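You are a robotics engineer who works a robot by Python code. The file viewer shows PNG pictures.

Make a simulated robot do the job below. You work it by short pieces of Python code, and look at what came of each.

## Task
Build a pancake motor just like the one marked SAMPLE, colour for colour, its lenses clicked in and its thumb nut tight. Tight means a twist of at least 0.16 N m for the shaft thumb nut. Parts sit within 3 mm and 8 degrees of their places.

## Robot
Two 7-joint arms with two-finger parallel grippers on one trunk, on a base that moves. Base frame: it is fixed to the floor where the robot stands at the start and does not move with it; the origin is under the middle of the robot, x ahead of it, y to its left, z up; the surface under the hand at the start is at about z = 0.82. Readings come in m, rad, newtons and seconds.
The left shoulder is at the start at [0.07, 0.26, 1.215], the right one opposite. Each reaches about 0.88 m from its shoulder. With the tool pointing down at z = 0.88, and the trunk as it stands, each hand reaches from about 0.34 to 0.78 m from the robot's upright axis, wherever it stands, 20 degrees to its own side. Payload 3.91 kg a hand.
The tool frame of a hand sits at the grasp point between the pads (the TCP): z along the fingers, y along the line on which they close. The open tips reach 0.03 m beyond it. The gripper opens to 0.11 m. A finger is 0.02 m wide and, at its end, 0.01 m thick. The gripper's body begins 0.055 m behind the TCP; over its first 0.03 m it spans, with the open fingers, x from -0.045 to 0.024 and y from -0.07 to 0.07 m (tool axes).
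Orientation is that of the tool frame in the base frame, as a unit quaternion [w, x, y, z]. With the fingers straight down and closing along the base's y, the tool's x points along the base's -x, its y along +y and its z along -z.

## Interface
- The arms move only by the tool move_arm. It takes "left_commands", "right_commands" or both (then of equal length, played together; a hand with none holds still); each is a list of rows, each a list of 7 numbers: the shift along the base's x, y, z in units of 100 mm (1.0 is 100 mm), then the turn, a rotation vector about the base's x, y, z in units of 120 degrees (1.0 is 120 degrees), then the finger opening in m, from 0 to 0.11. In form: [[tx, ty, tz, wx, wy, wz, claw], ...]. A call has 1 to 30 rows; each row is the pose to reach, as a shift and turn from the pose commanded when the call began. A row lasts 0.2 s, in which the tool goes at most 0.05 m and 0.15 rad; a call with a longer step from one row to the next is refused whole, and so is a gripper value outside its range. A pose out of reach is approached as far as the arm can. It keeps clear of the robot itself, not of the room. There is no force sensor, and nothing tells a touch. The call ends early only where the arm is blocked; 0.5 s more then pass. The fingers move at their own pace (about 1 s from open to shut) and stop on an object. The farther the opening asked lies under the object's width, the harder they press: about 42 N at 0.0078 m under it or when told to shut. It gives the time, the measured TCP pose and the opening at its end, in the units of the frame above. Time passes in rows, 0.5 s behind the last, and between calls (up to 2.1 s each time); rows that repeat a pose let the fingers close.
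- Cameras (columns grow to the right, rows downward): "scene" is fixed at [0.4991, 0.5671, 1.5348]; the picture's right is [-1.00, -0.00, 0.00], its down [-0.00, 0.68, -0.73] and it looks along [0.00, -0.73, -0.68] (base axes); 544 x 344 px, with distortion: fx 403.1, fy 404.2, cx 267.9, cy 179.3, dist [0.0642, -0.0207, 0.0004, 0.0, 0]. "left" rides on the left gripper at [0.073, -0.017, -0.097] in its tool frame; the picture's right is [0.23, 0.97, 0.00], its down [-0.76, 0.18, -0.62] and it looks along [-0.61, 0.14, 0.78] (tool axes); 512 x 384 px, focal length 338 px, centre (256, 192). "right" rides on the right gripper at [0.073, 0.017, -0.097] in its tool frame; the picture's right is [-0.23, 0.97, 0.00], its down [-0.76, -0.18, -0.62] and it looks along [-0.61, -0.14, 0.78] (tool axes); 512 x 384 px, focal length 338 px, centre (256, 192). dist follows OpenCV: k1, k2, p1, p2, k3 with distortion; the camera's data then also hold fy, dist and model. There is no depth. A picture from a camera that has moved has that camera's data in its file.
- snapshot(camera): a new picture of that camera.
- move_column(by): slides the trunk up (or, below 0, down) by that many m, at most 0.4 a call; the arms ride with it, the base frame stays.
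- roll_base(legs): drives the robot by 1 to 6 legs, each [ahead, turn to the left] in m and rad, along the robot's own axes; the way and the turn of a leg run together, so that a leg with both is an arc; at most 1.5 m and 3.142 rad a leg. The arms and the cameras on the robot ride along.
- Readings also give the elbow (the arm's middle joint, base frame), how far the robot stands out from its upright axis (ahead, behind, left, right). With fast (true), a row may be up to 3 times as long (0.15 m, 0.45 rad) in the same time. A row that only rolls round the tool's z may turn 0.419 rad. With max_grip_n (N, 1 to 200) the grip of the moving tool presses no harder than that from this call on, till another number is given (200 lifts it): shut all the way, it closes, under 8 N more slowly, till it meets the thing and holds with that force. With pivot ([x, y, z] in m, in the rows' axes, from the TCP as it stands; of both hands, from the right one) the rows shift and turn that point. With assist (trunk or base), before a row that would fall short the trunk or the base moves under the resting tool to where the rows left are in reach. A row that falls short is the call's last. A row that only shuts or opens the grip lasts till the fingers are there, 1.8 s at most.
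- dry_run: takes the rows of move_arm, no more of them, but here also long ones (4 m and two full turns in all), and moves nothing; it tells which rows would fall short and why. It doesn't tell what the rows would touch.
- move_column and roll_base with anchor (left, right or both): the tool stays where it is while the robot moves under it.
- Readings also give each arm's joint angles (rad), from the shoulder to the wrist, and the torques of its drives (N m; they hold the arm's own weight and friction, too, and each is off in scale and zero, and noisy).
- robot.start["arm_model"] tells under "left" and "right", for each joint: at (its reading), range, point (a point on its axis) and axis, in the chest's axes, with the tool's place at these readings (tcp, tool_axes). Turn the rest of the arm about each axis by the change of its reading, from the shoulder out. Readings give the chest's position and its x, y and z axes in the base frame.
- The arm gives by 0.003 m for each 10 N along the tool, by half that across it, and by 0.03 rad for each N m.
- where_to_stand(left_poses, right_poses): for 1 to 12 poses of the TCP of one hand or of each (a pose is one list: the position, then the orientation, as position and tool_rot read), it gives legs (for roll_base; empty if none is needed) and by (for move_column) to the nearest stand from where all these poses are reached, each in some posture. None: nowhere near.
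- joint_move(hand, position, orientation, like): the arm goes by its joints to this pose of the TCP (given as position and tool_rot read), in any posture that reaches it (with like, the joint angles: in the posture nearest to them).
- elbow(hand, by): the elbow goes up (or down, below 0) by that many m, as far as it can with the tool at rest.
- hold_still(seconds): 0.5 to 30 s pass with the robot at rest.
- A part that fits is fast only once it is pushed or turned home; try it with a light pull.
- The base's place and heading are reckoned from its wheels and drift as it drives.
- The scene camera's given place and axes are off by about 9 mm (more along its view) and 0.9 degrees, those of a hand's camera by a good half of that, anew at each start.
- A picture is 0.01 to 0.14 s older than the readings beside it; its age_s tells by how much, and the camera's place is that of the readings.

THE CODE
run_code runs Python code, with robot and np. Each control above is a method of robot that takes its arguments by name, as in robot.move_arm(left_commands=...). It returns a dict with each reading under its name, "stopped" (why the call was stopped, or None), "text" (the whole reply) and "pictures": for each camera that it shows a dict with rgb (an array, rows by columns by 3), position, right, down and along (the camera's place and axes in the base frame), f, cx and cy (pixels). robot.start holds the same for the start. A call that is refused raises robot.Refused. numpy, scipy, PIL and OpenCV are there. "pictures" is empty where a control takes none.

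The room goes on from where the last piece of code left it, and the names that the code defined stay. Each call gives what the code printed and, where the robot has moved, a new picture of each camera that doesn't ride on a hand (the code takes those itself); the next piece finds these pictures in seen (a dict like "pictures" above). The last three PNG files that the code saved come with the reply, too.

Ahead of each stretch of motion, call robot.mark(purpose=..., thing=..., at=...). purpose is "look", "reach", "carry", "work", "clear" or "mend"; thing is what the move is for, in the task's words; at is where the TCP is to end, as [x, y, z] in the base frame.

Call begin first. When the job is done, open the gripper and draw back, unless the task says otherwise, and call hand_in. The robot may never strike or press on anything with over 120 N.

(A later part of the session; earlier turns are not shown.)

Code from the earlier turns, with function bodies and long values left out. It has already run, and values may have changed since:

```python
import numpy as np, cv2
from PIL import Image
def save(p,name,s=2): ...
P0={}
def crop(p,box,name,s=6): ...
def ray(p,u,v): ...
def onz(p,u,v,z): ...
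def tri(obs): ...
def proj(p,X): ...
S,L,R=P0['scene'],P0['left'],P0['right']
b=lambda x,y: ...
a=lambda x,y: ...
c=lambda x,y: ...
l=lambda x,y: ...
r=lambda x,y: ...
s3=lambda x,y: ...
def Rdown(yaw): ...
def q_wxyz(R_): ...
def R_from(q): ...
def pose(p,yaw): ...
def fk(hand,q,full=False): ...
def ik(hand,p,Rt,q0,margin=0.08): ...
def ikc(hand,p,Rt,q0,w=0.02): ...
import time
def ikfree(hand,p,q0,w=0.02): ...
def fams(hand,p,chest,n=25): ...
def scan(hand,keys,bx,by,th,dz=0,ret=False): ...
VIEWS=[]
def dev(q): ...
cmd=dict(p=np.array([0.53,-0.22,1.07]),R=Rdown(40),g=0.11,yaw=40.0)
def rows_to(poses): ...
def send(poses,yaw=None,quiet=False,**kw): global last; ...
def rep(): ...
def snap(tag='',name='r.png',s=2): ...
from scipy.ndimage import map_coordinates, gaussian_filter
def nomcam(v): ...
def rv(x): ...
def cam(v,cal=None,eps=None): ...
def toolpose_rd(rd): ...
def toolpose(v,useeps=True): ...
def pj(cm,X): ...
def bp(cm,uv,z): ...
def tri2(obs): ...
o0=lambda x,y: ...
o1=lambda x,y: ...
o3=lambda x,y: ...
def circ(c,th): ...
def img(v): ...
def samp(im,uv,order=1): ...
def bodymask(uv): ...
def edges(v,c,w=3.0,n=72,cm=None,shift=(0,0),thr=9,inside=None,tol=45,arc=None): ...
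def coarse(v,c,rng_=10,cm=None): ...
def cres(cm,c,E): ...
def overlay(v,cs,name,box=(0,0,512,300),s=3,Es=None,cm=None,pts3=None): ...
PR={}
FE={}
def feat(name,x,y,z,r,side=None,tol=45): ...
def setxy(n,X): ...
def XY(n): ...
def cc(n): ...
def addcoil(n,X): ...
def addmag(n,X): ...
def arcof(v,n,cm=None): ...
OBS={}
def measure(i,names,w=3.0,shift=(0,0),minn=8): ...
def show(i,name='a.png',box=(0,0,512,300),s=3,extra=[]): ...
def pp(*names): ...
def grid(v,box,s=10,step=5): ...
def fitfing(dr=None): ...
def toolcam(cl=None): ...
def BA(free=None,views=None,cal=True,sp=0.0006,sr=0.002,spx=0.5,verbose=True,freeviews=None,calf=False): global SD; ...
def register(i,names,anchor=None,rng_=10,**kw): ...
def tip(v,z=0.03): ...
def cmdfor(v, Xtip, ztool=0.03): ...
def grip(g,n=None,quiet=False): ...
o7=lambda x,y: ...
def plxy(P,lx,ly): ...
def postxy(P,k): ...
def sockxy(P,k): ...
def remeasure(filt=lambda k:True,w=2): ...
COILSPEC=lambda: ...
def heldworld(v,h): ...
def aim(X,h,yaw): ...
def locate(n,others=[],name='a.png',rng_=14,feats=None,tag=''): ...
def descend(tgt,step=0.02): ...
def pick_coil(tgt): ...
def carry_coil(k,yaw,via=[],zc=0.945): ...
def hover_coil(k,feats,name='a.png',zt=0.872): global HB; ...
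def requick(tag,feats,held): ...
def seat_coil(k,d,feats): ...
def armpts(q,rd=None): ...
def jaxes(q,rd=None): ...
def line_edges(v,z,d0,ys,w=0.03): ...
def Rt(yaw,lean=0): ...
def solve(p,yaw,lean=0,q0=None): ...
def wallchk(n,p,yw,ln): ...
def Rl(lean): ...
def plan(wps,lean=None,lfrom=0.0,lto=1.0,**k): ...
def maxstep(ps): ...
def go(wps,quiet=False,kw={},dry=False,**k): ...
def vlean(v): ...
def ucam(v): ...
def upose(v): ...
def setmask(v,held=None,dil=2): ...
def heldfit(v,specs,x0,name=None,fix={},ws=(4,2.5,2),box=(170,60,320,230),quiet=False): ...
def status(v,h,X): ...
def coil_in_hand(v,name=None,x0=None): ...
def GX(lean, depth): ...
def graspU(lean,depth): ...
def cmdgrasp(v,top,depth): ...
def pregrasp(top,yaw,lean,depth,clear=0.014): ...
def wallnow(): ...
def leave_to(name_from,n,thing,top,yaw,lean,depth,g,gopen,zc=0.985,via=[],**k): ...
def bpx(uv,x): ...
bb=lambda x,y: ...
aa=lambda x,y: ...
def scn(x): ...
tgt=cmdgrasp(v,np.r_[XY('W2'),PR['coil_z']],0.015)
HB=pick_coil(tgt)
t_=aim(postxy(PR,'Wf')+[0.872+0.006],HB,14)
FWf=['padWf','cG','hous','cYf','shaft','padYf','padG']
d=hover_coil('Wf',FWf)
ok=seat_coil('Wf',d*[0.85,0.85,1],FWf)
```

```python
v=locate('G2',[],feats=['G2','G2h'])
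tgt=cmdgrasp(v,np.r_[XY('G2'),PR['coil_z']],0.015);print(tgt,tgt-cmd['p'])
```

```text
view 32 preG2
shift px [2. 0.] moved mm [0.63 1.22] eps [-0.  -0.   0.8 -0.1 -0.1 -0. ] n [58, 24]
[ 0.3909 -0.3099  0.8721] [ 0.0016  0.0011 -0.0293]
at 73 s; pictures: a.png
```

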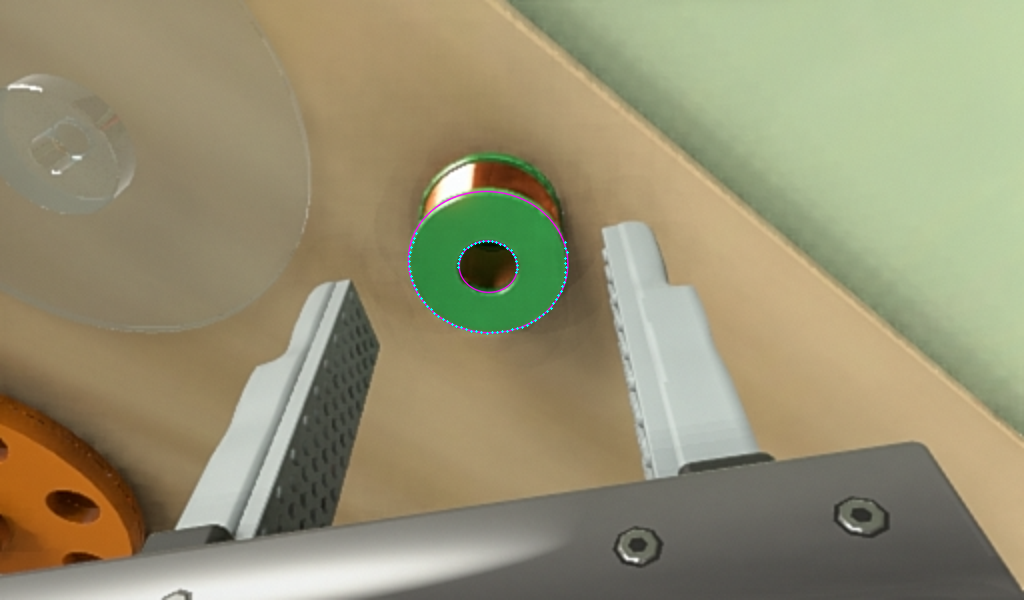

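```python
HB=pick_coil(tgt)
t_=aim(postxy(PR,'Gn')+[0.872+0.006],HB,44)
robot.mark(purpose='carry',thing='green coil',at=[float(t_[0]),float(t_[1]),0.888])
go([np.r_[cmd['p'][:2],0.925],(0.585,-0.01,0.95),np.r_[t_[:2],0.945],t_],yaw=44,rad=0.035)
```

```text
t 76.1 pos [ 0.3906 -0.3103  0.8724] err mm [-0.3 -0.4  0.3] rot [0.002 0.001 0.   ] gap 0.0387 
  q [ 0.934  1.377 -2.157  2.211 -0.469 -0.707  1.834] tq [ 5.94 10.83  2.68  2.98  0.01 -0.44 -0.05]
view 33 grasp
held (mm) [ 0.02  0.05 15.04] res 0.14 n [26, 45, 32]
t 79.9 pos [0.6369 0.0501 0.9183] err mm [-0.3  1.  -0. ] rot [-0.001 -0.003 -0.001] gap 0.0389 
  q [ 1.358  0.414 -1.895  1.384 -1.133 -0.122  2.224] tq [24.37  1.43  7.35 -0.21  0.09 -0.43  0.05]
at 80 s; pictures: scene, b.png
```

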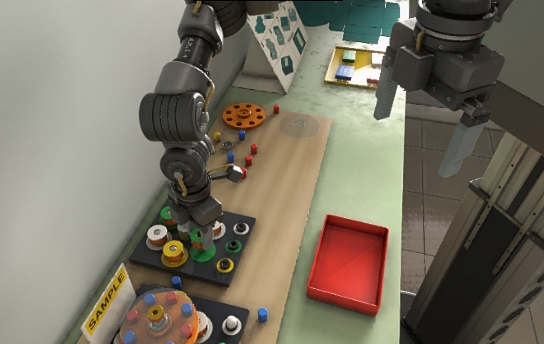

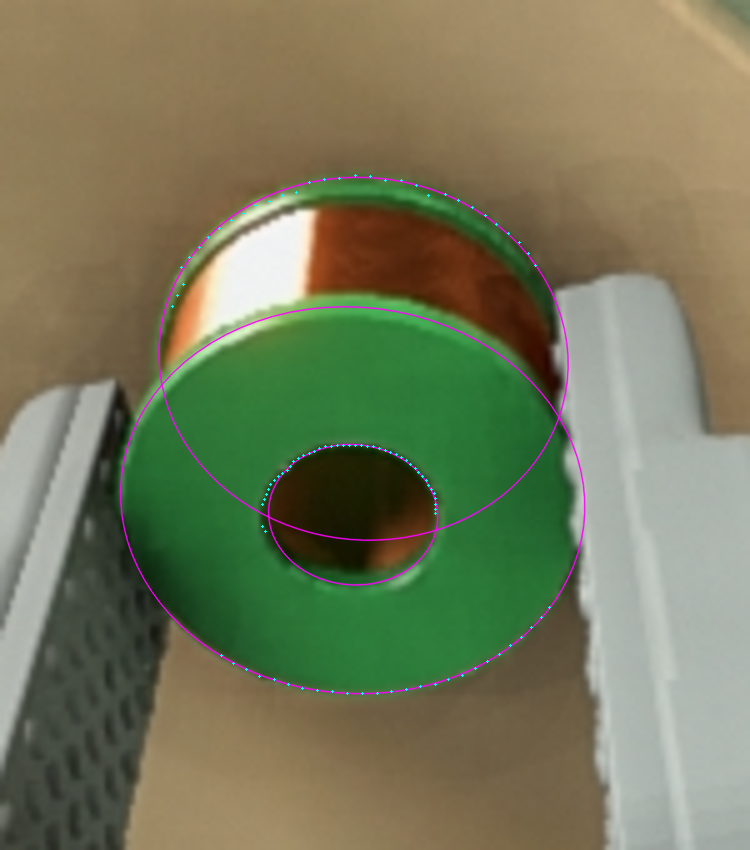

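```python
FGn=['padGn','cWn','hous','cYf','cWf','spY','spG','padYf']
d=hover_coil('Gn',FGn)
```

```text
view 34 hoverGn
held (mm) [ 0.45  0.12 14.49] res 0.17 n [29, 47, 32]
{'padGn': (35, 0.13), 'cWn': (45, 0.35), 'hous': (30, 0.37), 'cYf': (32, 0.2), 'cWf': (8, 0.17), 'spY': (58, 0.11), 'spG': (11, 0.17)}
true-cmd mm [-0.15  1.16 -0.49] tilt [ 0.0004 -0.004  -0.0007] target-held mm [ 0.35 -0.93 -6.06]
at 80 s; pictures: a.png
```

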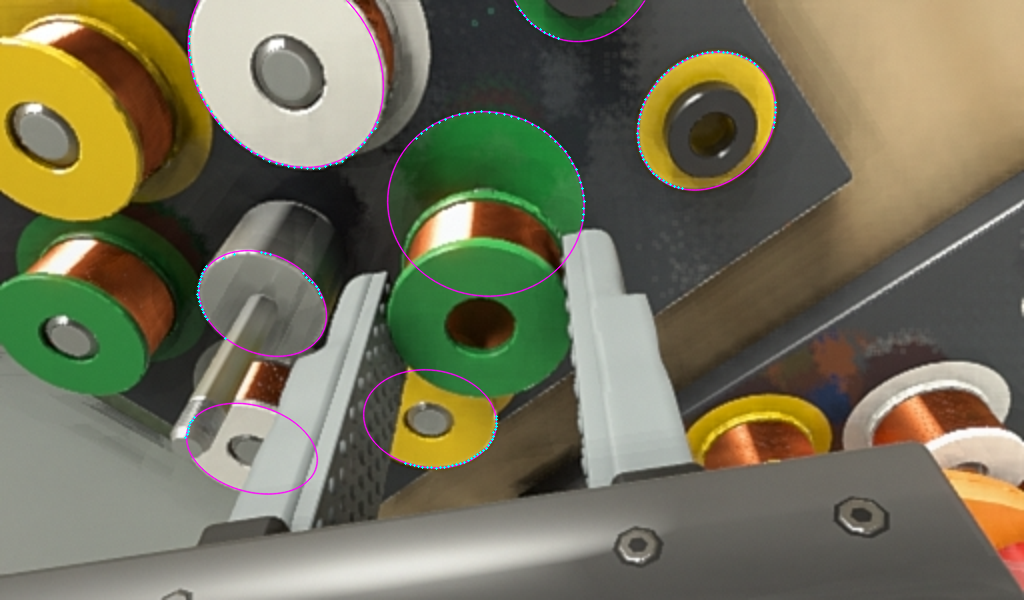

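```python
ok=seat_coil('Gn',d*[0.85,0.85,1],FGn);print(ok)
t0=time.time()
FIXED=set()
res=BA(sp=0.0007);print(time.time()-t0);pp('pl','coil','mag')
for i in [14,15,19,20,24,25,29,30,34]:
    v=VIEWS[i];P_,A_=toolpose(v);print(i,((P_-v['cmd']['p'])*1000).round(1),(v['eps']*1000).round(1))
```

```text
view 35 insGn
held (mm) [ 0.54  0.14 14.24] res 0.16 n [29, 48, 32]
true-cmd mm [0.13 0.55 0.16] tilt [ 0.0017 -0.0025 -0.0012] target-held mm [ -0.1    0.47 -18.61]
t 81.3 pos [0.6381 0.0485 0.9053] err mm [0.6 0.2 0. ] rot [ 0.     0.    -0.001] gap 0.0389 
  q [ 1.335  0.407 -1.901  1.354 -1.114 -0.126  2.201] tq [24.37  1.67  7.67 -0.92  0.06 -0.51  0.  ]
view 36 seatGn
held (mm) [ 0.26  0.25 14.58] res 0.26 n [29, 43, 28]
true-cmd mm [-0.47  0.69  1.68] tilt [ 0.0029 -0.003  -0.0016] target-held mm [ 0.35  0.   -0.69]
t 82.2 pos [0.6369 0.0489 0.8879] err mm [-0.6  0.6  1.7] rot [ 0.     0.    -0.001] gap 0.0389 
  q [ 1.302  0.393 -1.906  1.309 -1.084 -0.134  2.173] tq [21.78  1.08  6.67 -0.33  0.16 -0.28  0.01]
True
median |res| 0.13 bad: [((5, 'red1'), 0.7), ((31, 'cG'), 0.9), ((35, 'cWf'), 1.0)]
cal dr [-0.0106 -0.001  -0.0067] dt(tool axes) [ 0.0051  0.0084 -0.0091] f 337.7 sd [0.0006 0.0008 0.0008 0.0001 0.0001 0.0002 0.    ] fing 0.65
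9.737022638320923
coil_z=0.8578±0.3  coil_r=0.0199±0.0  coil_h=0.0073±0.0  mag_z=0.8565±0.5  mag_r=0.0087±0.0  mag_z0=0.8337±0.5  coil_z0=0.8329±0.4  pl.x=0.6772±0.2  pl.y=0.0068±0.2  pl.a=-0.2804±1.0  pl.z=0.8478±0.3  pl.R=0.0581±0.1  pl.pr=0.0272±0.0  pl.sa=0.1083±0.1  pl.sb=0.0500±0.1  pl.sr=0.0172±0.0  pl.postz=0.8721±0.3  pl.postr=0.0070±0.0  pl.hz=0.8764±0.3  pl.hr=0.0161±0.0  pl.sz=0.9275±0.3  pl.shr=0.0035±0.1  pl.kz=0.8554±0.4  pl.kr=0.0109±0.1  pl.kh=0.0055  pl.cz=0.8736±0.3
14 [-0.3  0.8  0.1] [-0.2  0.2 -0.4  0.4 -1.1  0.2]
15 [-0.3  0.8 -0.5] [ 1.5  1.4  0.7  0.5 -0.8  0.2]
19 [ 0.3 -0.2 -0.2] [ 0.1 -1.1  0.4  1.5 -0.3  0.5]
20 [ 0.1  0.1 -0.8] [ 1.3  0.6  0.1 -0.2 -0.8  1.6]
24 [-0.3 -0.1 -2.1] [-0.2  0.2 -0.2  1.4 -1.1 -2. ]
25 [-0.2 -0.4 -0.7] [-0.5 -0.1  0.   1.3 -2.1 -1.3]
29 [0.6 1.1 0.2] [-0.3 -0.2 -0.3 -0.7  0.6 -0.1]
30 [0.1 1.  1.1] [-0.5  1.3  0.1  0.9  0.2 -0.4]
34 [-0.3  0.7 -0.2] [ 0.4 -0.2 -0.3  0.6 -0.6  0.9]
at 82 s; pictures: scene, a.png
```

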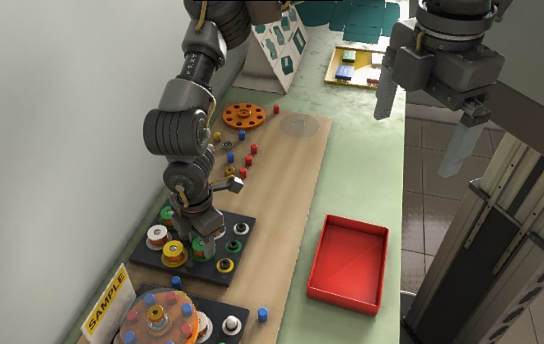

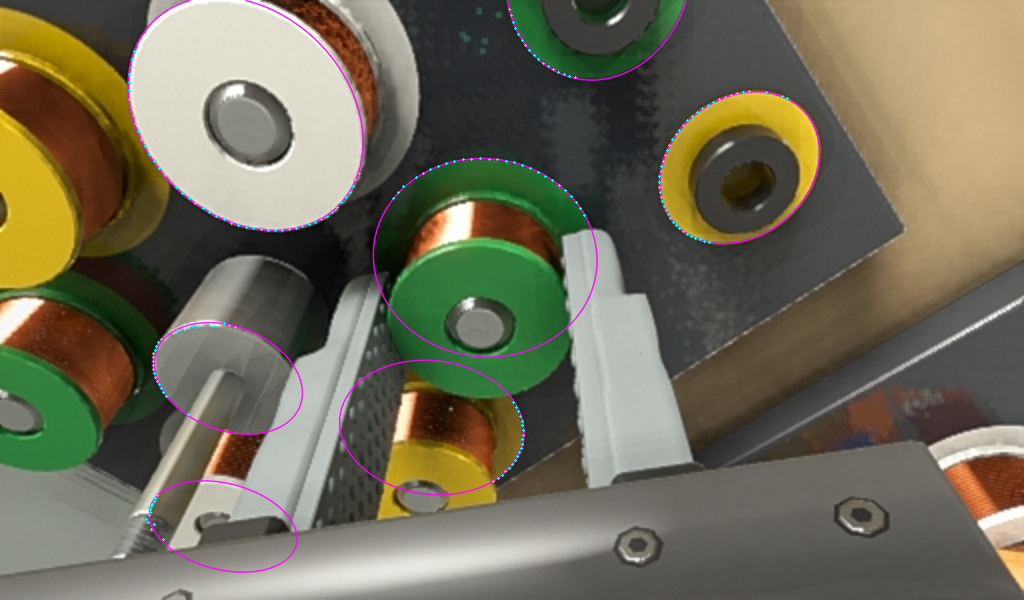

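```python
def cr(rgb,box,s): 
    im=Image.fromarray(rgb).crop(box); return np.array(im.resize((im.width*s,im.height*s),Image.BICUBIC))
def gam(a,g=0.7): return (255*(a/255.0)**g).astype(np.uint8)
A1=gam(cr(VIEWS[22]['rgb'],(75,30,155,110),8));A2=gam(cr(VIEWS[1]['rgb'],(10,120,130,200),8));
Image.fromarray(np.hstack([A1,A2])).save('a.png')
B1=cr(P0['left']['rgb'],(325,210,405,270),10);B2=cr(S['rgb'],(200,300,260,344),12)
Image.fromarray(np.hstack([B1[:528],B2])).save('b.png')
C1=cr(S['rgb'],(190,125,240,175),14);C2=gam(cr(VIEWS[17]['rgb'],(0,0,70,100),7))
Image.fromarray(np.hstack([C1,C2])).save('c.png')
```

```text
at 82 s; pictures: a.png, b.png, c.png
```

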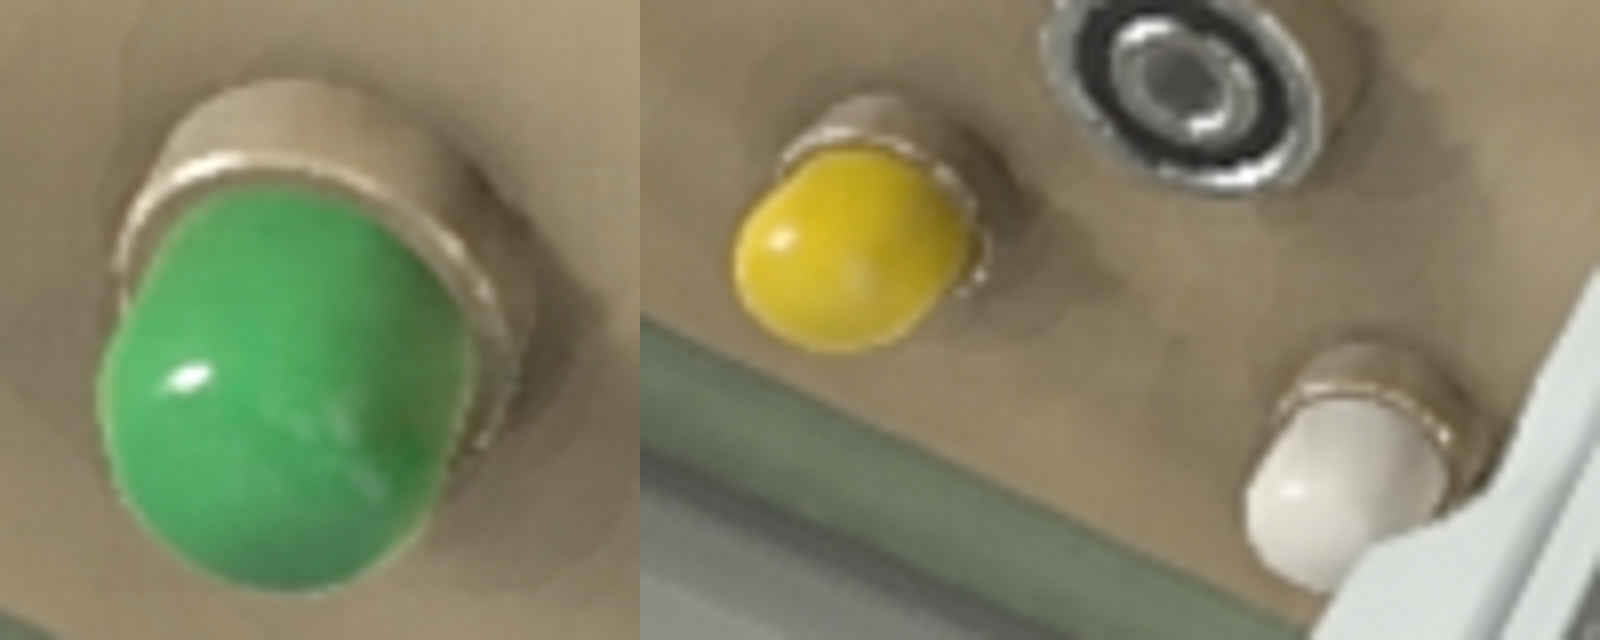

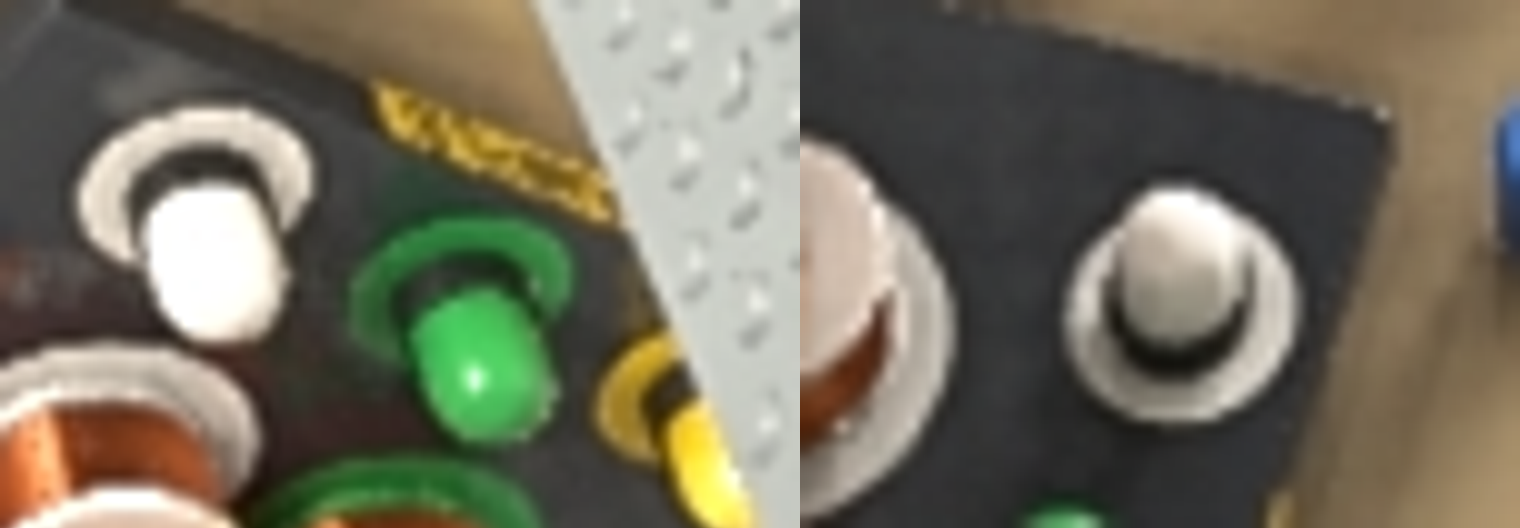

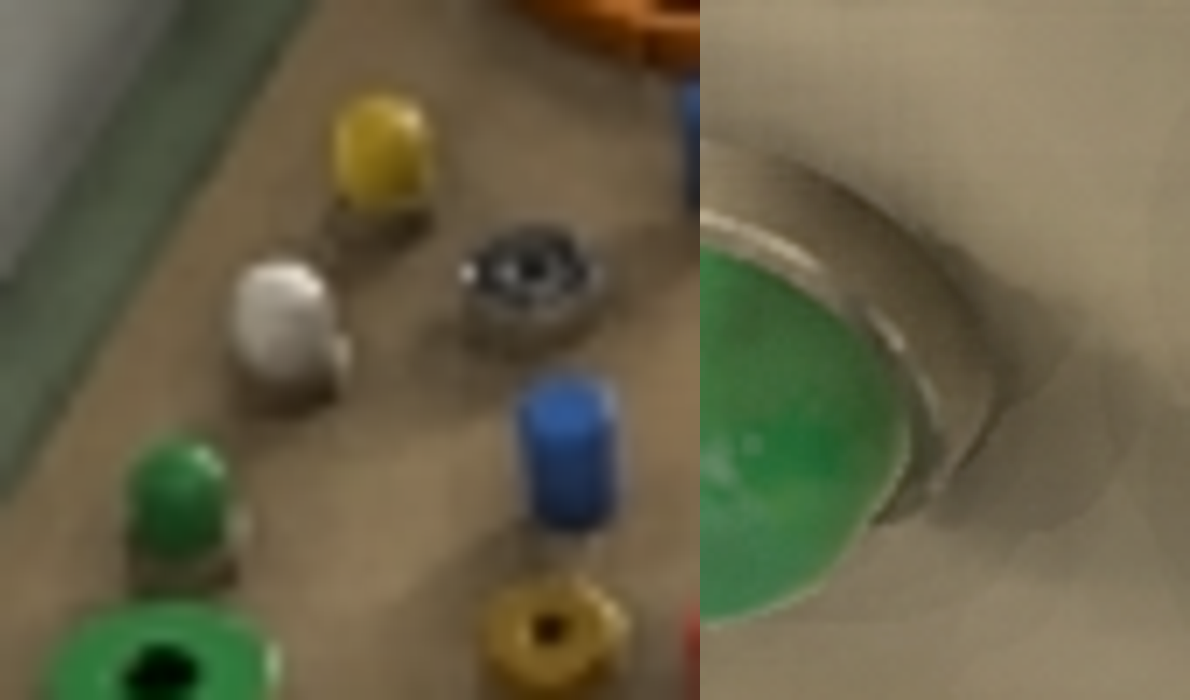

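```python
_circ=circ; _cres=cres; CURCAM=[None]
def curve(cm,c,th):
    if len(c)==4: return _circ(c,th)
    d=np.array(c[:3])-cm[0]; D=np.linalg.norm(d); d/=D; e1=np.cross(d,cm[1][:,1]); e1/=np.linalg.norm(e1); e2=np.cross(d,e1)
    rr=c[3]*np.sqrt(1-(c[3]/D)**2); ct=np.array(c[:3])-d*c[3]**2/D
    return ct+rr*(np.cos(th)[:,None]*e1+np.sin(th)[:,None]*e2)
def cres(cm,c,E):
    if len(c)==4: return _cres(cm,c,E)
    C_,M_,f_=cm; d=np.c_[(E[:,0]-256)/f_,(E[:,1]-192)/f_,np.ones(len(E))]@M_.T; d/=np.linalg.norm(d,axis=1)[:,None]
    w=np.array(c[:3])-C_; D=np.linalg.norm(w); return (np.arccos(np.clip(d@w/D,-1,1))-np.arcsin(c[3]/D))*f_
def edges(v,c,w=3.0,n=72,cm=None,shift=(0,0),thr=9,inside=None,tol=45,arc=None):
    cm=cm or cam(v); th=np.linspace(0,2*np.pi,n,endpoint=False)
    uv=pj(cm,curve(cm,c,th))+shift; t=pj(cm,curve(cm,c,th+1e-3))+shift-uv; t/=np.linalg.norm(t,axis=1)[:,None]
    nr=np.stack([t[:,1],-t[:,0]],1); ctr=pj(cm,np.array(c[:3]))+shift
    nr*=np.sign(((uv-ctr)*nr).sum(1))[:,None]
    s=np.arange(-w-1,w+1.01,0.25); im=img(v)
    pr=sum(samp(im,uv[:,None]+s[None,:,None]*nr[:,None]+k*t[:,None]) for k in(-0.7,0,0.7))/3
    g=np.linalg.norm(pr[:,4:]-pr[:,:-4],axis=2); sg=s[2:-2]
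    gw=g*np.exp(-0.5*(sg/(w*1.2))**2)
    j=gw[:,2:-2].argmax(1)+2; I=np.arange(n)
    idx=np.clip(j[:,None]+np.arange(-4,5),0,len(sg)-1); gg=g[I[:,None],idx]; gg=np.maximum(gg-0.5*g[I,j][:,None],0)
    off=(gg*sg[idx]).sum(1)/np.maximum(gg.sum(1),1e-6)
    E=uv+off[:,None]*nr
    ok=(g[I,j]>thr)&(j>2)&(j<len(sg)-3)&bodymask(E)
    if 'mask' in v: ok&=~v['mask'][np.clip(E[:,1].round().astype(int),0,383),np.clip(E[:,0].round().astype(int),0,511)]
    if arc is not None:
        a_=np.degrees(np.arctan2(nr[:,1],nr[:,0])); ok&=np.abs((a_-arc[0]+180)%360-180)<arc[1]
    if tol and ok.sum()>4:
        ci=samp(im,E-2.0*nr); ref=np.median(ci[ok],0) if inside is None else np.array(inside)
        ok&=np.linalg.norm(ci-ref,axis=1)<tol
    return E[ok]
def overlay(v,cs,name,box=(0,0,512,300),s=3,Es=None,cm=None,pts3=None):
    cm=cm or cam(v); x0,y0,x1,y1=[int(t) for t in box]
    im=np.array(Image.fromarray(v['rgb']).crop((x0,y0,x1,y1)).resize(((x1-x0)*s,(y1-y0)*s),Image.BICUBIC))
    tr=lambda U:((U+0.5-[x0,y0])*s-0.5)
    for c in cs:
        U=tr(pj(cm,curve(cm,np.array(c),np.linspace(0,2*np.pi,90))))
        if np.abs(U).max()<1e4: cv2.polylines(im,[(U*16).astype(np.int32)],True,(255,0,255),1,cv2.LINE_AA,4)
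    for E in (Es or []):
        for e in tr(E): cv2.circle(im,tuple(int(t) for t in e.round()),1,(0,255,255),-1)
    for X in (pts3 or []):
        U=tr(pj(cm,np.array(X))); cv2.drawMarker(im,tuple(int(t) for t in U.round()),(0,255,255),cv2.MARKER_CROSS,12,1)
    if name: Image.fromarray(im).save(name)
    return im
def coarse(v,c,rng_=10,cm=None,arc=None):
    cm=cm or cam(v); th=np.linspace(0,2*np.pi,40,endpoint=False)
    uv=pj(cm,curve(cm,np.array(c),th)); ctr=uv.mean(0); nr=uv-ctr; nr/=np.linalg.norm(nr,axis=1)[:,None]
    if arc is not None:
        k=np.abs((np.degrees(np.arctan2(nr[:,1],nr[:,0]))-arc[0]+180)%360-180)<arc[1]; uv=uv[k];nr=nr[k]
    g=np.arange(-rng_,rng_+.1,1.0); D=np.stack(np.meshgrid(g,g),-1).reshape(-1,2); im=img(v)
    U=uv[None]+D[:,None]; ci=samp(im,U-1.5*nr); co=samp(im,U+1.5*nr)
    sc=np.sqrt(np.linalg.norm(ci-co,axis=2)).mean(1)-0.5*np.sqrt(np.linalg.norm(ci-np.median(ci,1)[:,None],axis=2)).mean(1)
    return D[sc.argmax()]
PR.update(lens_z=0.852,lens_r=0.009,lens_z0=0.840,lens_r0=0.009)
def addlens(n,X):
    setxy(n,X); FE[n]=dict(keys=[n+'.x',n+'.y','lens_z','lens_r'],fn=lambda P,n=n:np.array([P[n+'.x'],P[n+'.y'],P['lens_z'],P['lens_r'],1]),side=('top',85),tol=0)
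    feat(n+'b',n+'.x',n+'.y','lens_z0','lens_r0',side=('bot',80),tol=0)
addlens('lY',[0.644,-0.3433]);addlens('lW',[0.6579,-0.2904]);addlens('lG',[0.6719,-0.2384])
LN=['lY','lYb','lW','lWb','lG','lGb']
ims=[overlay(VIEWS[22],[cc(n) for n in LN],None,(70,30,160,120),6),overlay(VIEWS[0],[cc(n) for n in LN],None,(60,60,200,168),5)]
Image.fromarray(np.hstack(ims)).save('a.png')
```

```text
at 82 s; pictures: a.png
```

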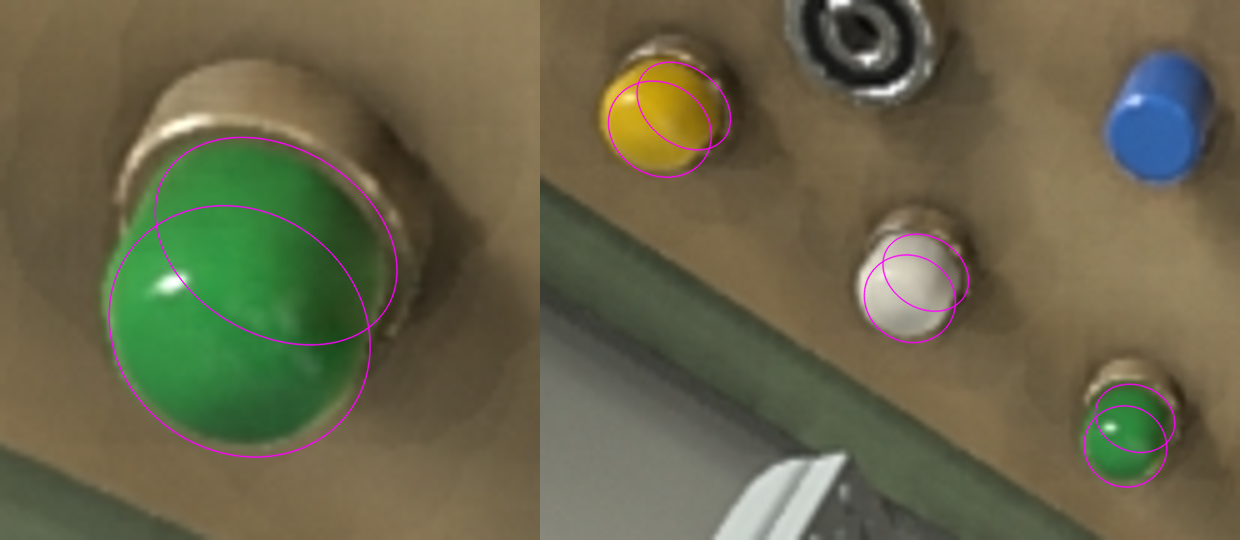

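```python
def addlens(n,X):
    setxy(n,X); PR.update({n+'.z':0.851,n+'.r':0.0092,n+'.z0':0.840})
    FE[n]=dict(keys=[n+'.x',n+'.y',n+'.z',n+'.r'],fn=lambda P,n=n:np.array([P[n+'.x'],P[n+'.y'],P[n+'.z'],P[n+'.r'],1]),side=('top',85),tol=0)
    feat(n+'b',n+'.x',n+'.y',n+'.z0',n+'.r',side=('bot',80),tol=0)
addlens('lY',[0.644,-0.3433]);addlens('lW',[0.6579,-0.2904]);addlens('lG',[0.6719,-0.2384])
LK=[n+s for n in('lY','lW','lG') for s in('.x','.y','.z','.r','.z0')]
measure(22,['cY','padY','padG'],w=2.5);BA(free=[],views=[22],cal=False,sp=0.001,verbose=False)
for w in (3,2,1.5,1.5):
    measure(0,LN,w=w);measure(1,['lY','lYb','lW','lWb'],w=w);measure(3,['lW','lWb'],w=w);measure(22,['lG','lGb'],w=w);measure(17,['lG','lGb'],w=w)
    BA(free=LK,cal=False,freeviews=[],views=[0,1,3,17,22],verbose=(w==2))
pp('lY','lW','lG')
ims=[show(22,None,(70,30,160,120),6),show(0,None,(60,60,200,168),5),show(1,None,(10,120,130,210),6)]
Image.fromarray(np.hstack(ims)).save('a.png')
```

```text
median |res| 0.135 bad: [((17, 'lGb'), 0.7)]
lY.x=0.6423±0.6  lY.y=-0.3443±0.3  lW.x=0.6572±0.6  lW.y=-0.2920±0.2  lG.x=0.6723±0.2  lG.y=-0.2394±0.1  lY.z=0.8532±0.9  lY.r=0.0090±0.2  lY.z0=0.8400±0.9  lW.z=0.8513±0.6  lW.r=0.0091±0.2  lW.z0=0.8432±1.3  lG.z=0.8504±0.4  lG.r=0.0087±0.1  lG.z0=0.8380±0.4
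at 82 s; pictures: a.png
```

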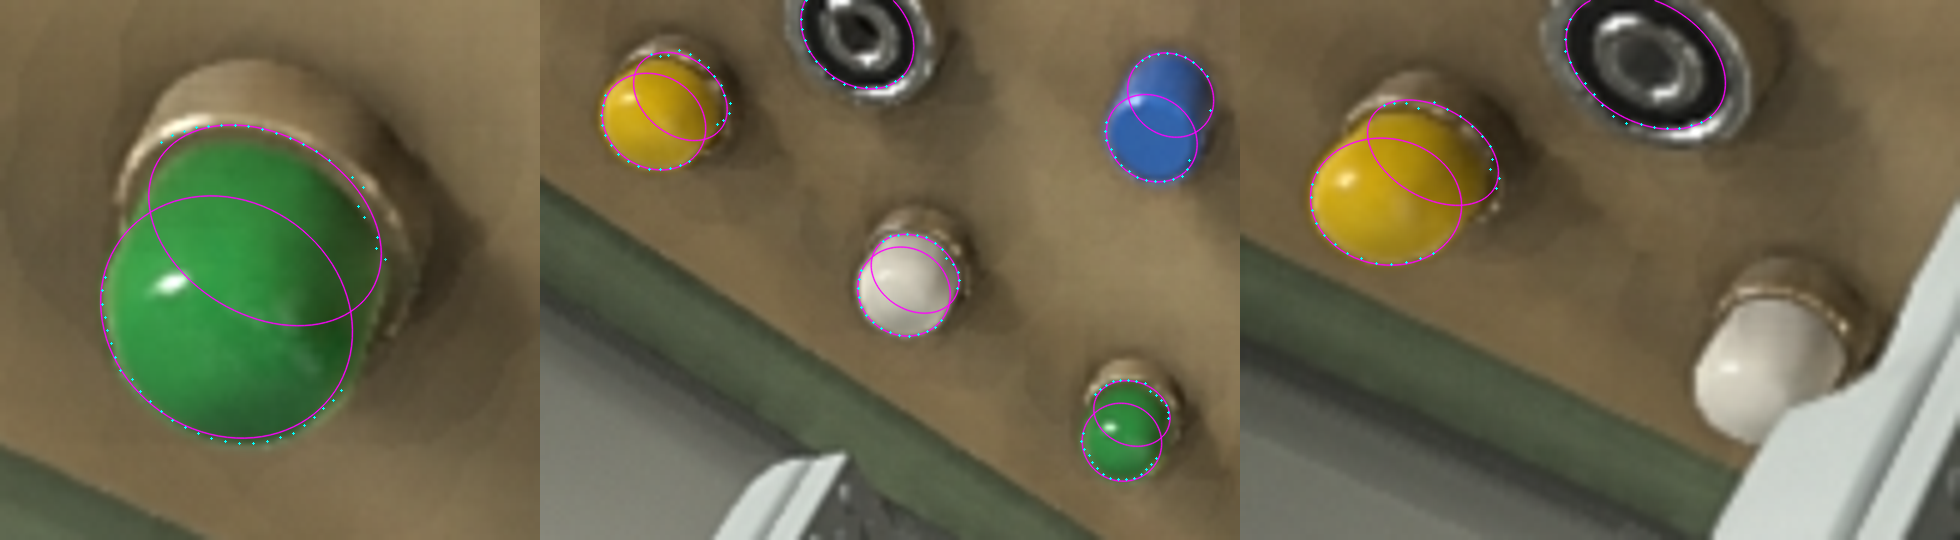

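```python
for k in [k for k in OBS if k[1] in LN]: OBS.pop(k)
LTOP=0.861
leave_to('green coil','lG','green lens',np.r_[XY('lG'),LTOP],10,10,0.017,0.034,0.046,zc=0.975,via=[(0.64,-0.08,0.975)],lfrom=0.2,lto=0.6,gfrom=0.3,rad=0.025)
```

```text
t 86.0 pos [ 0.6679 -0.2416  0.9045] err mm [-0.7 -1.6 -0. ] rot [-0.006  0.003  0.002] gap 0.034 
  q [ 1.269  1.131 -1.915  1.679 -0.841 -0.312  2.321] tq [15.18  5.39  6.91  0.1   0.34 -0.56  0.05]
wall ext [0.692 0.751 0.731]
at 86 s; pictures: scene
```

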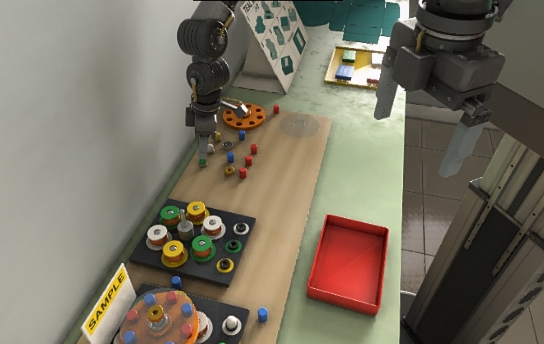

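```python
v=snap('prelG','a.png',3);setmask(v)
overlay(v,[cc(n) for n in LN],'b.png',(190,50,290,160),9);
```

```text
view 37 prelG
at 86 s; pictures: a.png, b.png
```

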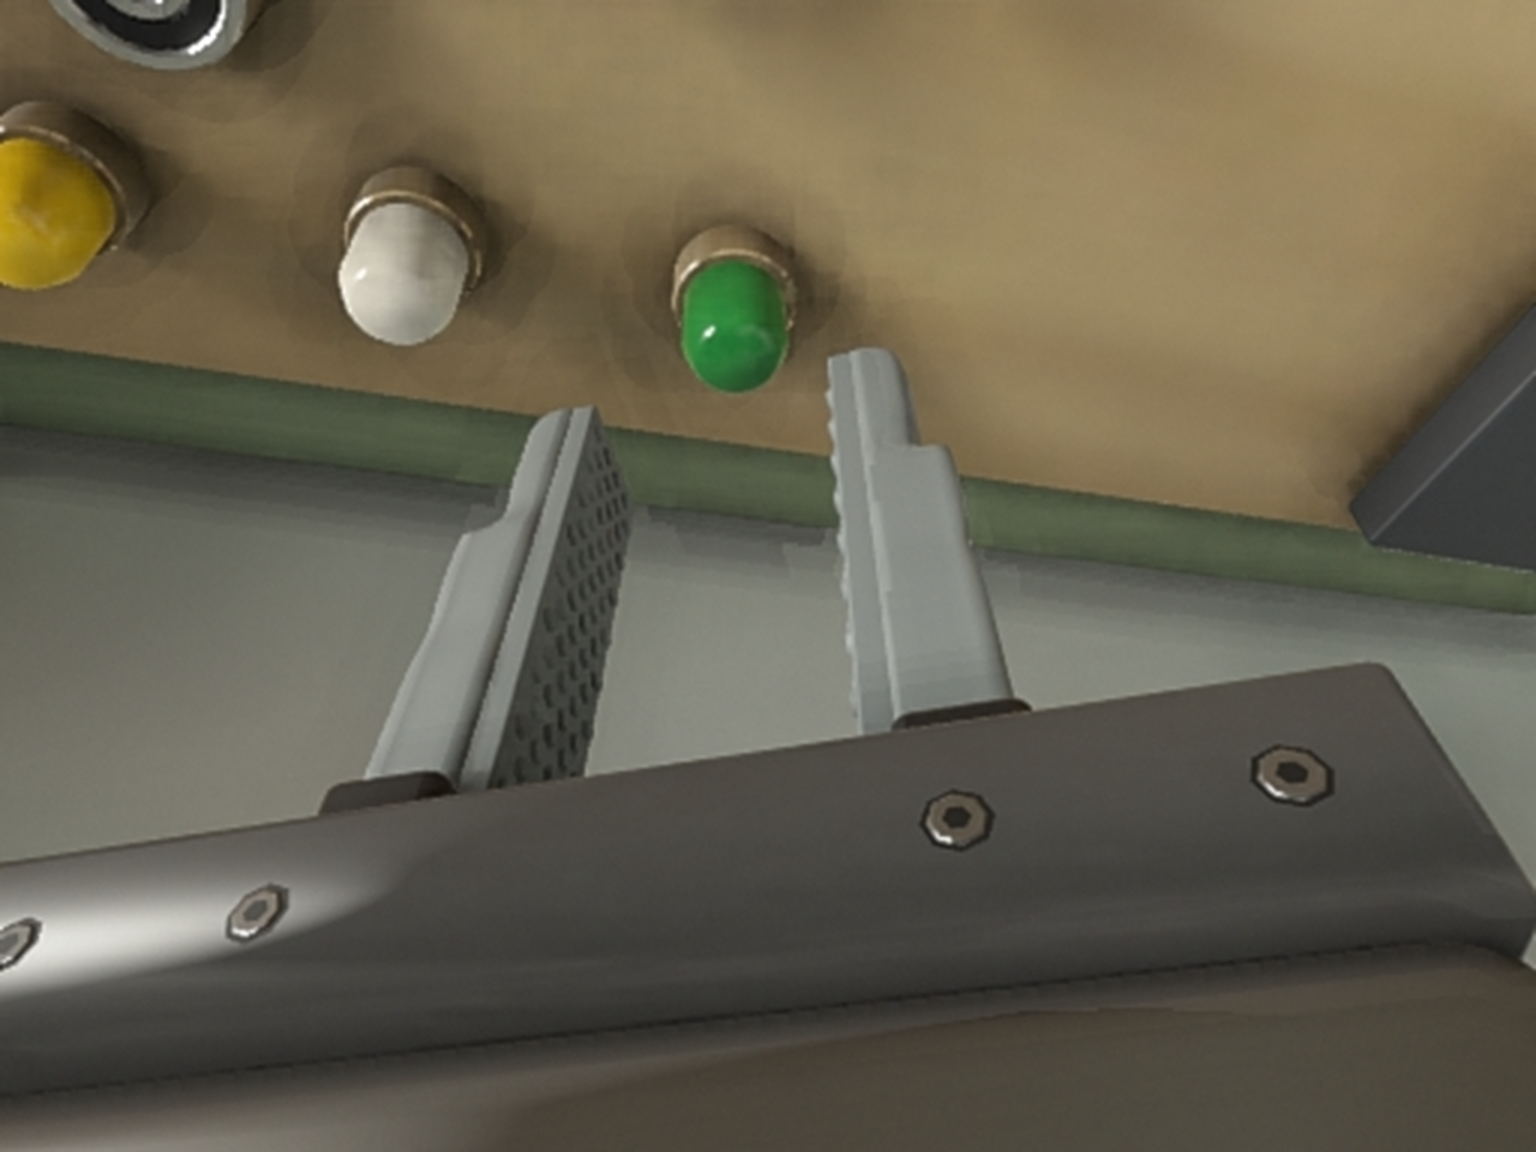

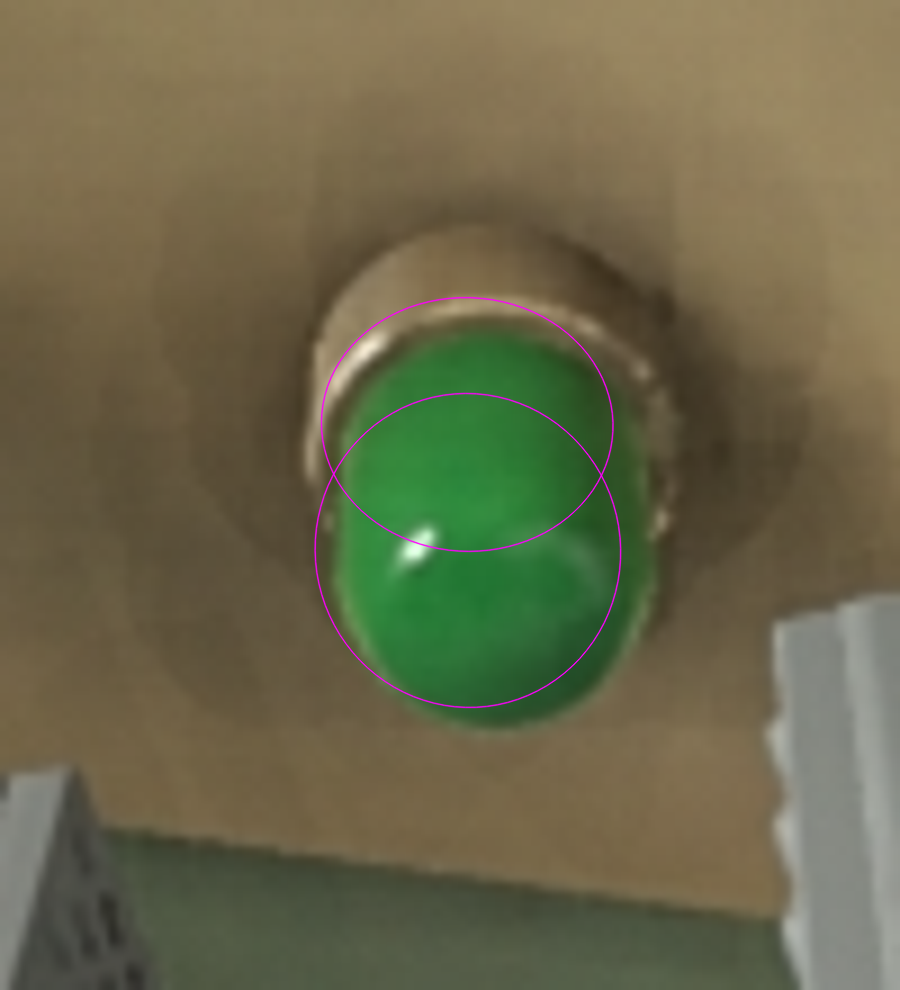

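```python
def chroma(v):
    if 'chr' not in v:
        a=v['rgb'].astype(np.float32); a=gaussian_filter(a,(0.5,0.5,0)); v['chr']=a/(a.sum(2,keepdims=True)+20)*500
    return dict(v,f32=v['chr'])
def measure(i,names,w=3.0,shift=(0,0),minn=8):
    v=VIEWS[i]; cm=cam(v)
    for n in names:
        c_=cc(n); q=(c_[:3]-cm[0])@cm[1]
        if q[2]<0.03: continue
        rp=c_[3]/q[2]*338
        E=edges(chroma(v) if FE[n].get('chr') else v,c_,w=min(w,rp*0.5),n=int(np.clip(rp*3,30,90)),cm=cm,shift=shift,tol=FE[n]['tol'],arc=arcof(v,n,cm))
        if len(E)>=minn: OBS[(i,n)]=E
        else: OBS.pop((i,n),None)
PR.update(lens_z=0.852,lens_r=0.009,lens_z0=0.841)
def addlens(n,X):
    setxy(n,X); FE[n]=dict(keys=[n+'.x',n+'.y','lens_z','lens_r'],fn=lambda P,n=n:np.array([P[n+'.x'],P[n+'.y'],P['lens_z'],P['lens_r'],1]),side=('top',88),tol=0,chr=True)
    feat(n+'b',n+'.x',n+'.y','lens_z0','lens_r',side=('bot',85),tol=0);FE[n+'b']['chr']=True
for n in('lY','lW','lG'): addlens(n,XY(n))
LK=[n+s for n in('lY','lW','lG') for s in('.x','.y')]+['lens_z','lens_r','lens_z0']
measure(37,LN,w=3,shift=(2.5,2));BA(free=[],views=[37],cal=False,sp=0.002,verbose=False)
for w in (3,2,1.5,1.5):
    measure(0,LN,w=w);measure(1,['lY','lYb','lW','lWb'],w=w);measure(3,['lW','lWb'],w=w);measure(22,['lG','lGb'],w=w);measure(17,['lG','lGb'],w=w);measure(37,LN,w=w)
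    BA(free=LK,cal=False,freeviews=[37,22,17],views=[0,1,3,17,22,37],verbose=(w==2),sp=0.0008)
pp('lY.x','lY.y','lW.x','lW.y','lG.x','lG.y','lens')
ims=[show(22,None,(70,30,160,120),6),show(0,None,(60,60,200,168),5),show(1,None,(10,120,130,210),6)]
Image.fromarray(np.hstack(ims)).save('a.png');show(37,'b.png',(0,20,290,150),6);
```

```text
median |res| 0.155 bad: [((37, 'lW'), 0.6), ((37, 'lWb'), 0.8), ((0, 'lG'), 0.7)]
 eps 17 [-0.3  0.6 -0.9 -0.6  0.2 -0. ]
 eps 22 [ 0.  -0.4 -0.2 -3.3 -0.2 -1.4]
 eps 37 [-1.1 -1.2 -0.2  0.9 -0.1 -1.7]
lens_z=0.8512±0.3  lens_r=0.0089±0.1  lens_z0=0.8414±0.3  lens_r0=0.0090  lY.x=0.6431±0.2  lY.y=-0.3457±0.2  lW.x=0.6577±0.2  lW.y=-0.2923±0.1  lG.x=0.6716±0.2  lG.y=-0.2393±0.1
at 86 s; pictures: a.png, b.png
```

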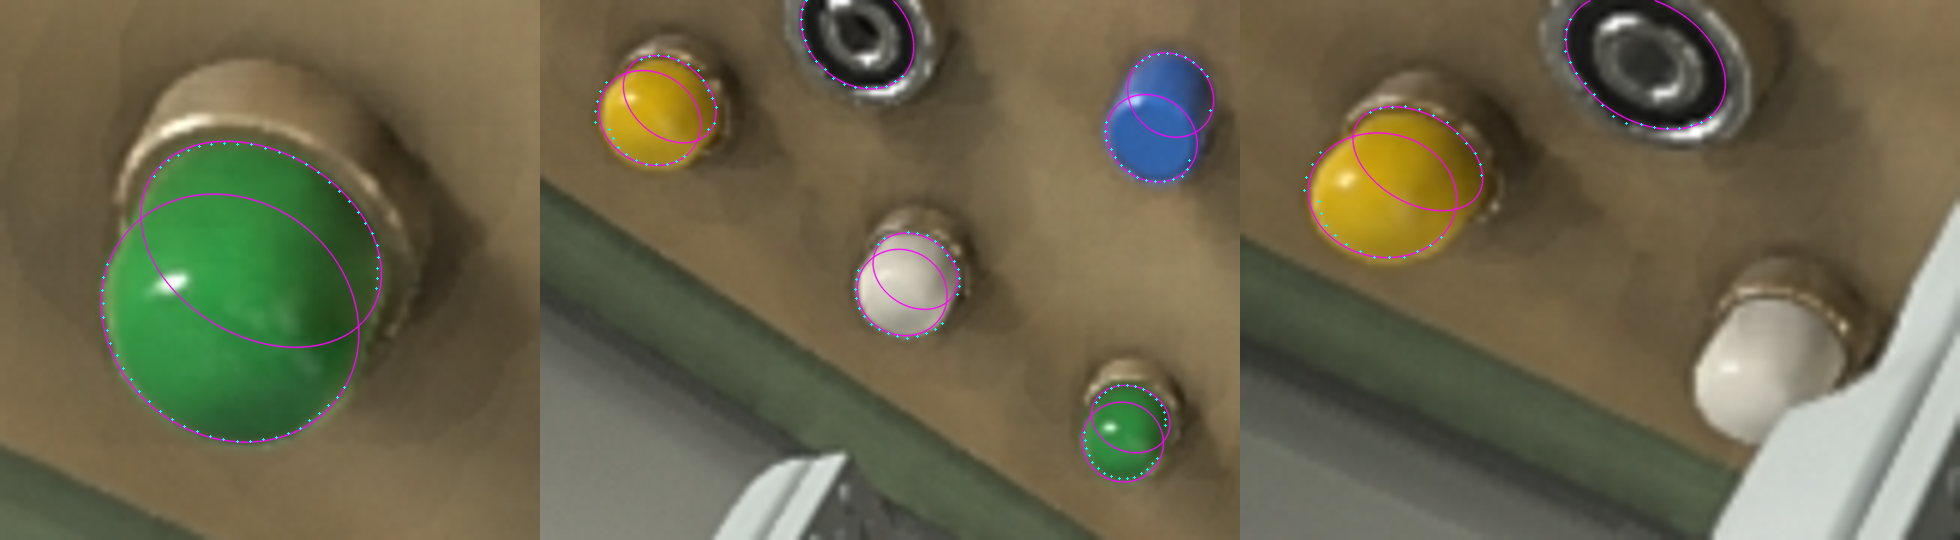

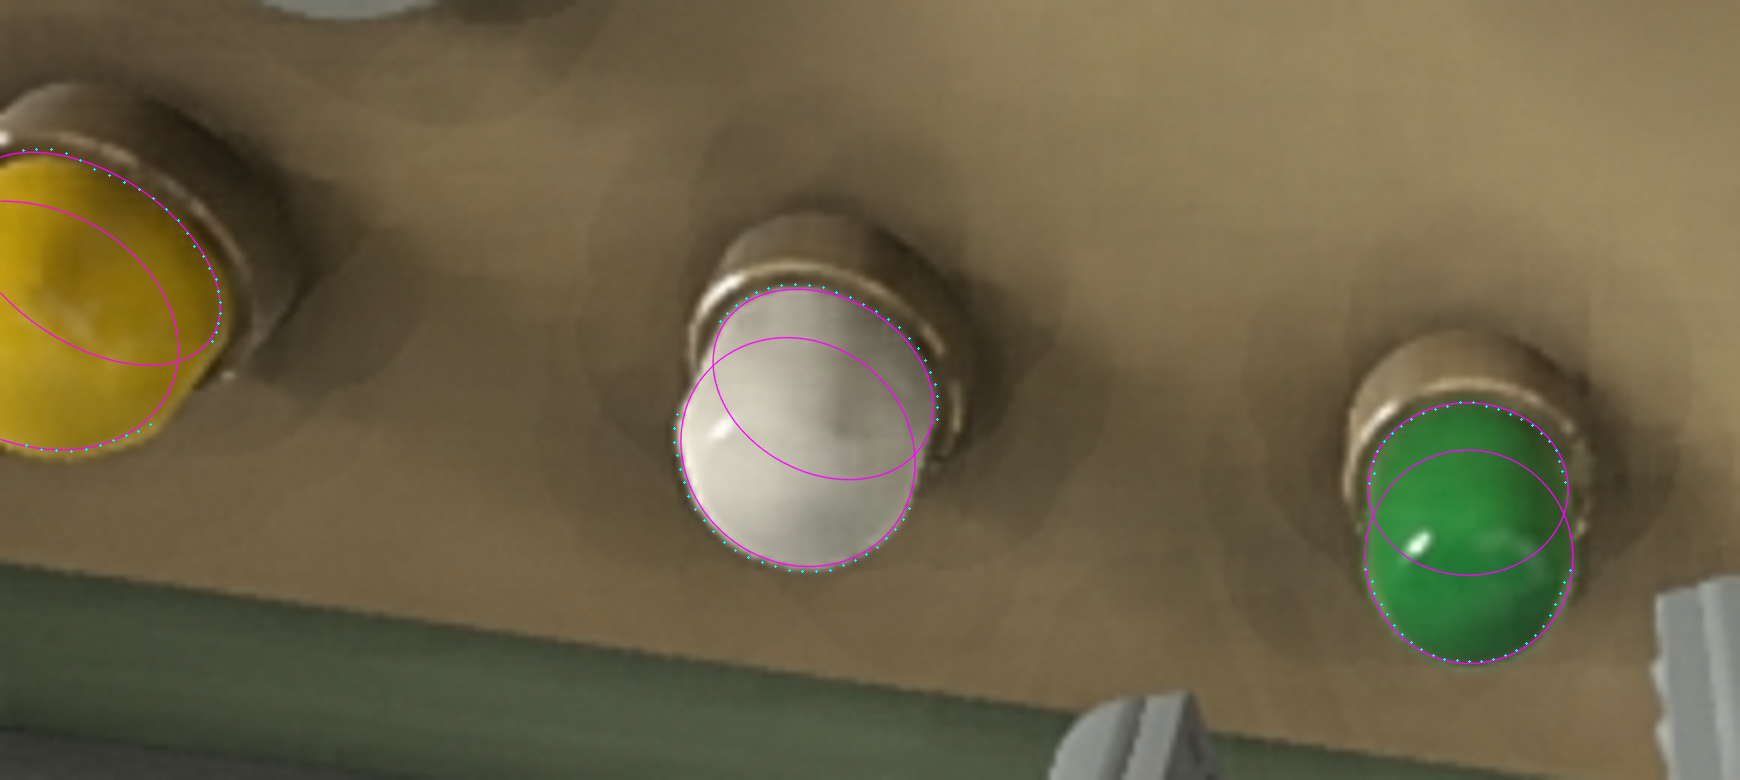

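```python
LTOP=0.860;LDEP=0.0163
def graspU2(lean,depth,zc): # part top centre, with pad centre at tool z=zc on the axis
    return np.array([-zc*np.sin(np.radians(lean)),0,0.03*np.cos(np.radians(lean))-depth])
def cmdgrasp2(v,top,U):
    P_,A_=upose(v); return v['cmd']['p']+np.array(top)-(P_+A_@U)
LU=graspU2(10,LDEP,0.026)
tgt=cmdgrasp2(VIEWS[37],np.r_[XY('lG'),LTOP],LU);print(tgt,tgt-cmd['p'])
descend(tgt);rep()
v=requick('downlG',['lG','lGb','lW','lWb'],None);d=status(v,LU,np.r_[XY('lG'),LTOP]);show(v['i'],'a.png');
```

```text
[ 0.6687 -0.2383  0.8727] [ 0.0001  0.0017 -0.0319]
t 87.0 pos [ 0.6684 -0.2373  0.8741] err mm [-0.3  1.   1.4] rot [-0.006  0.003  0.002] gap 0.034 
  q [ 1.194  1.082 -1.916  1.604 -0.764 -0.312  2.292] tq [15.92  7.13  6.41 -0.07  0.39 -0.53  0.  ]
view 38 downlG
true-cmd mm [-0.89  0.32 -0.14] tilt [-0.0024  0.0018  0.0015] target-held mm [-0.66 -2.06  0.71]
at 87 s; pictures: scene, a.png
```

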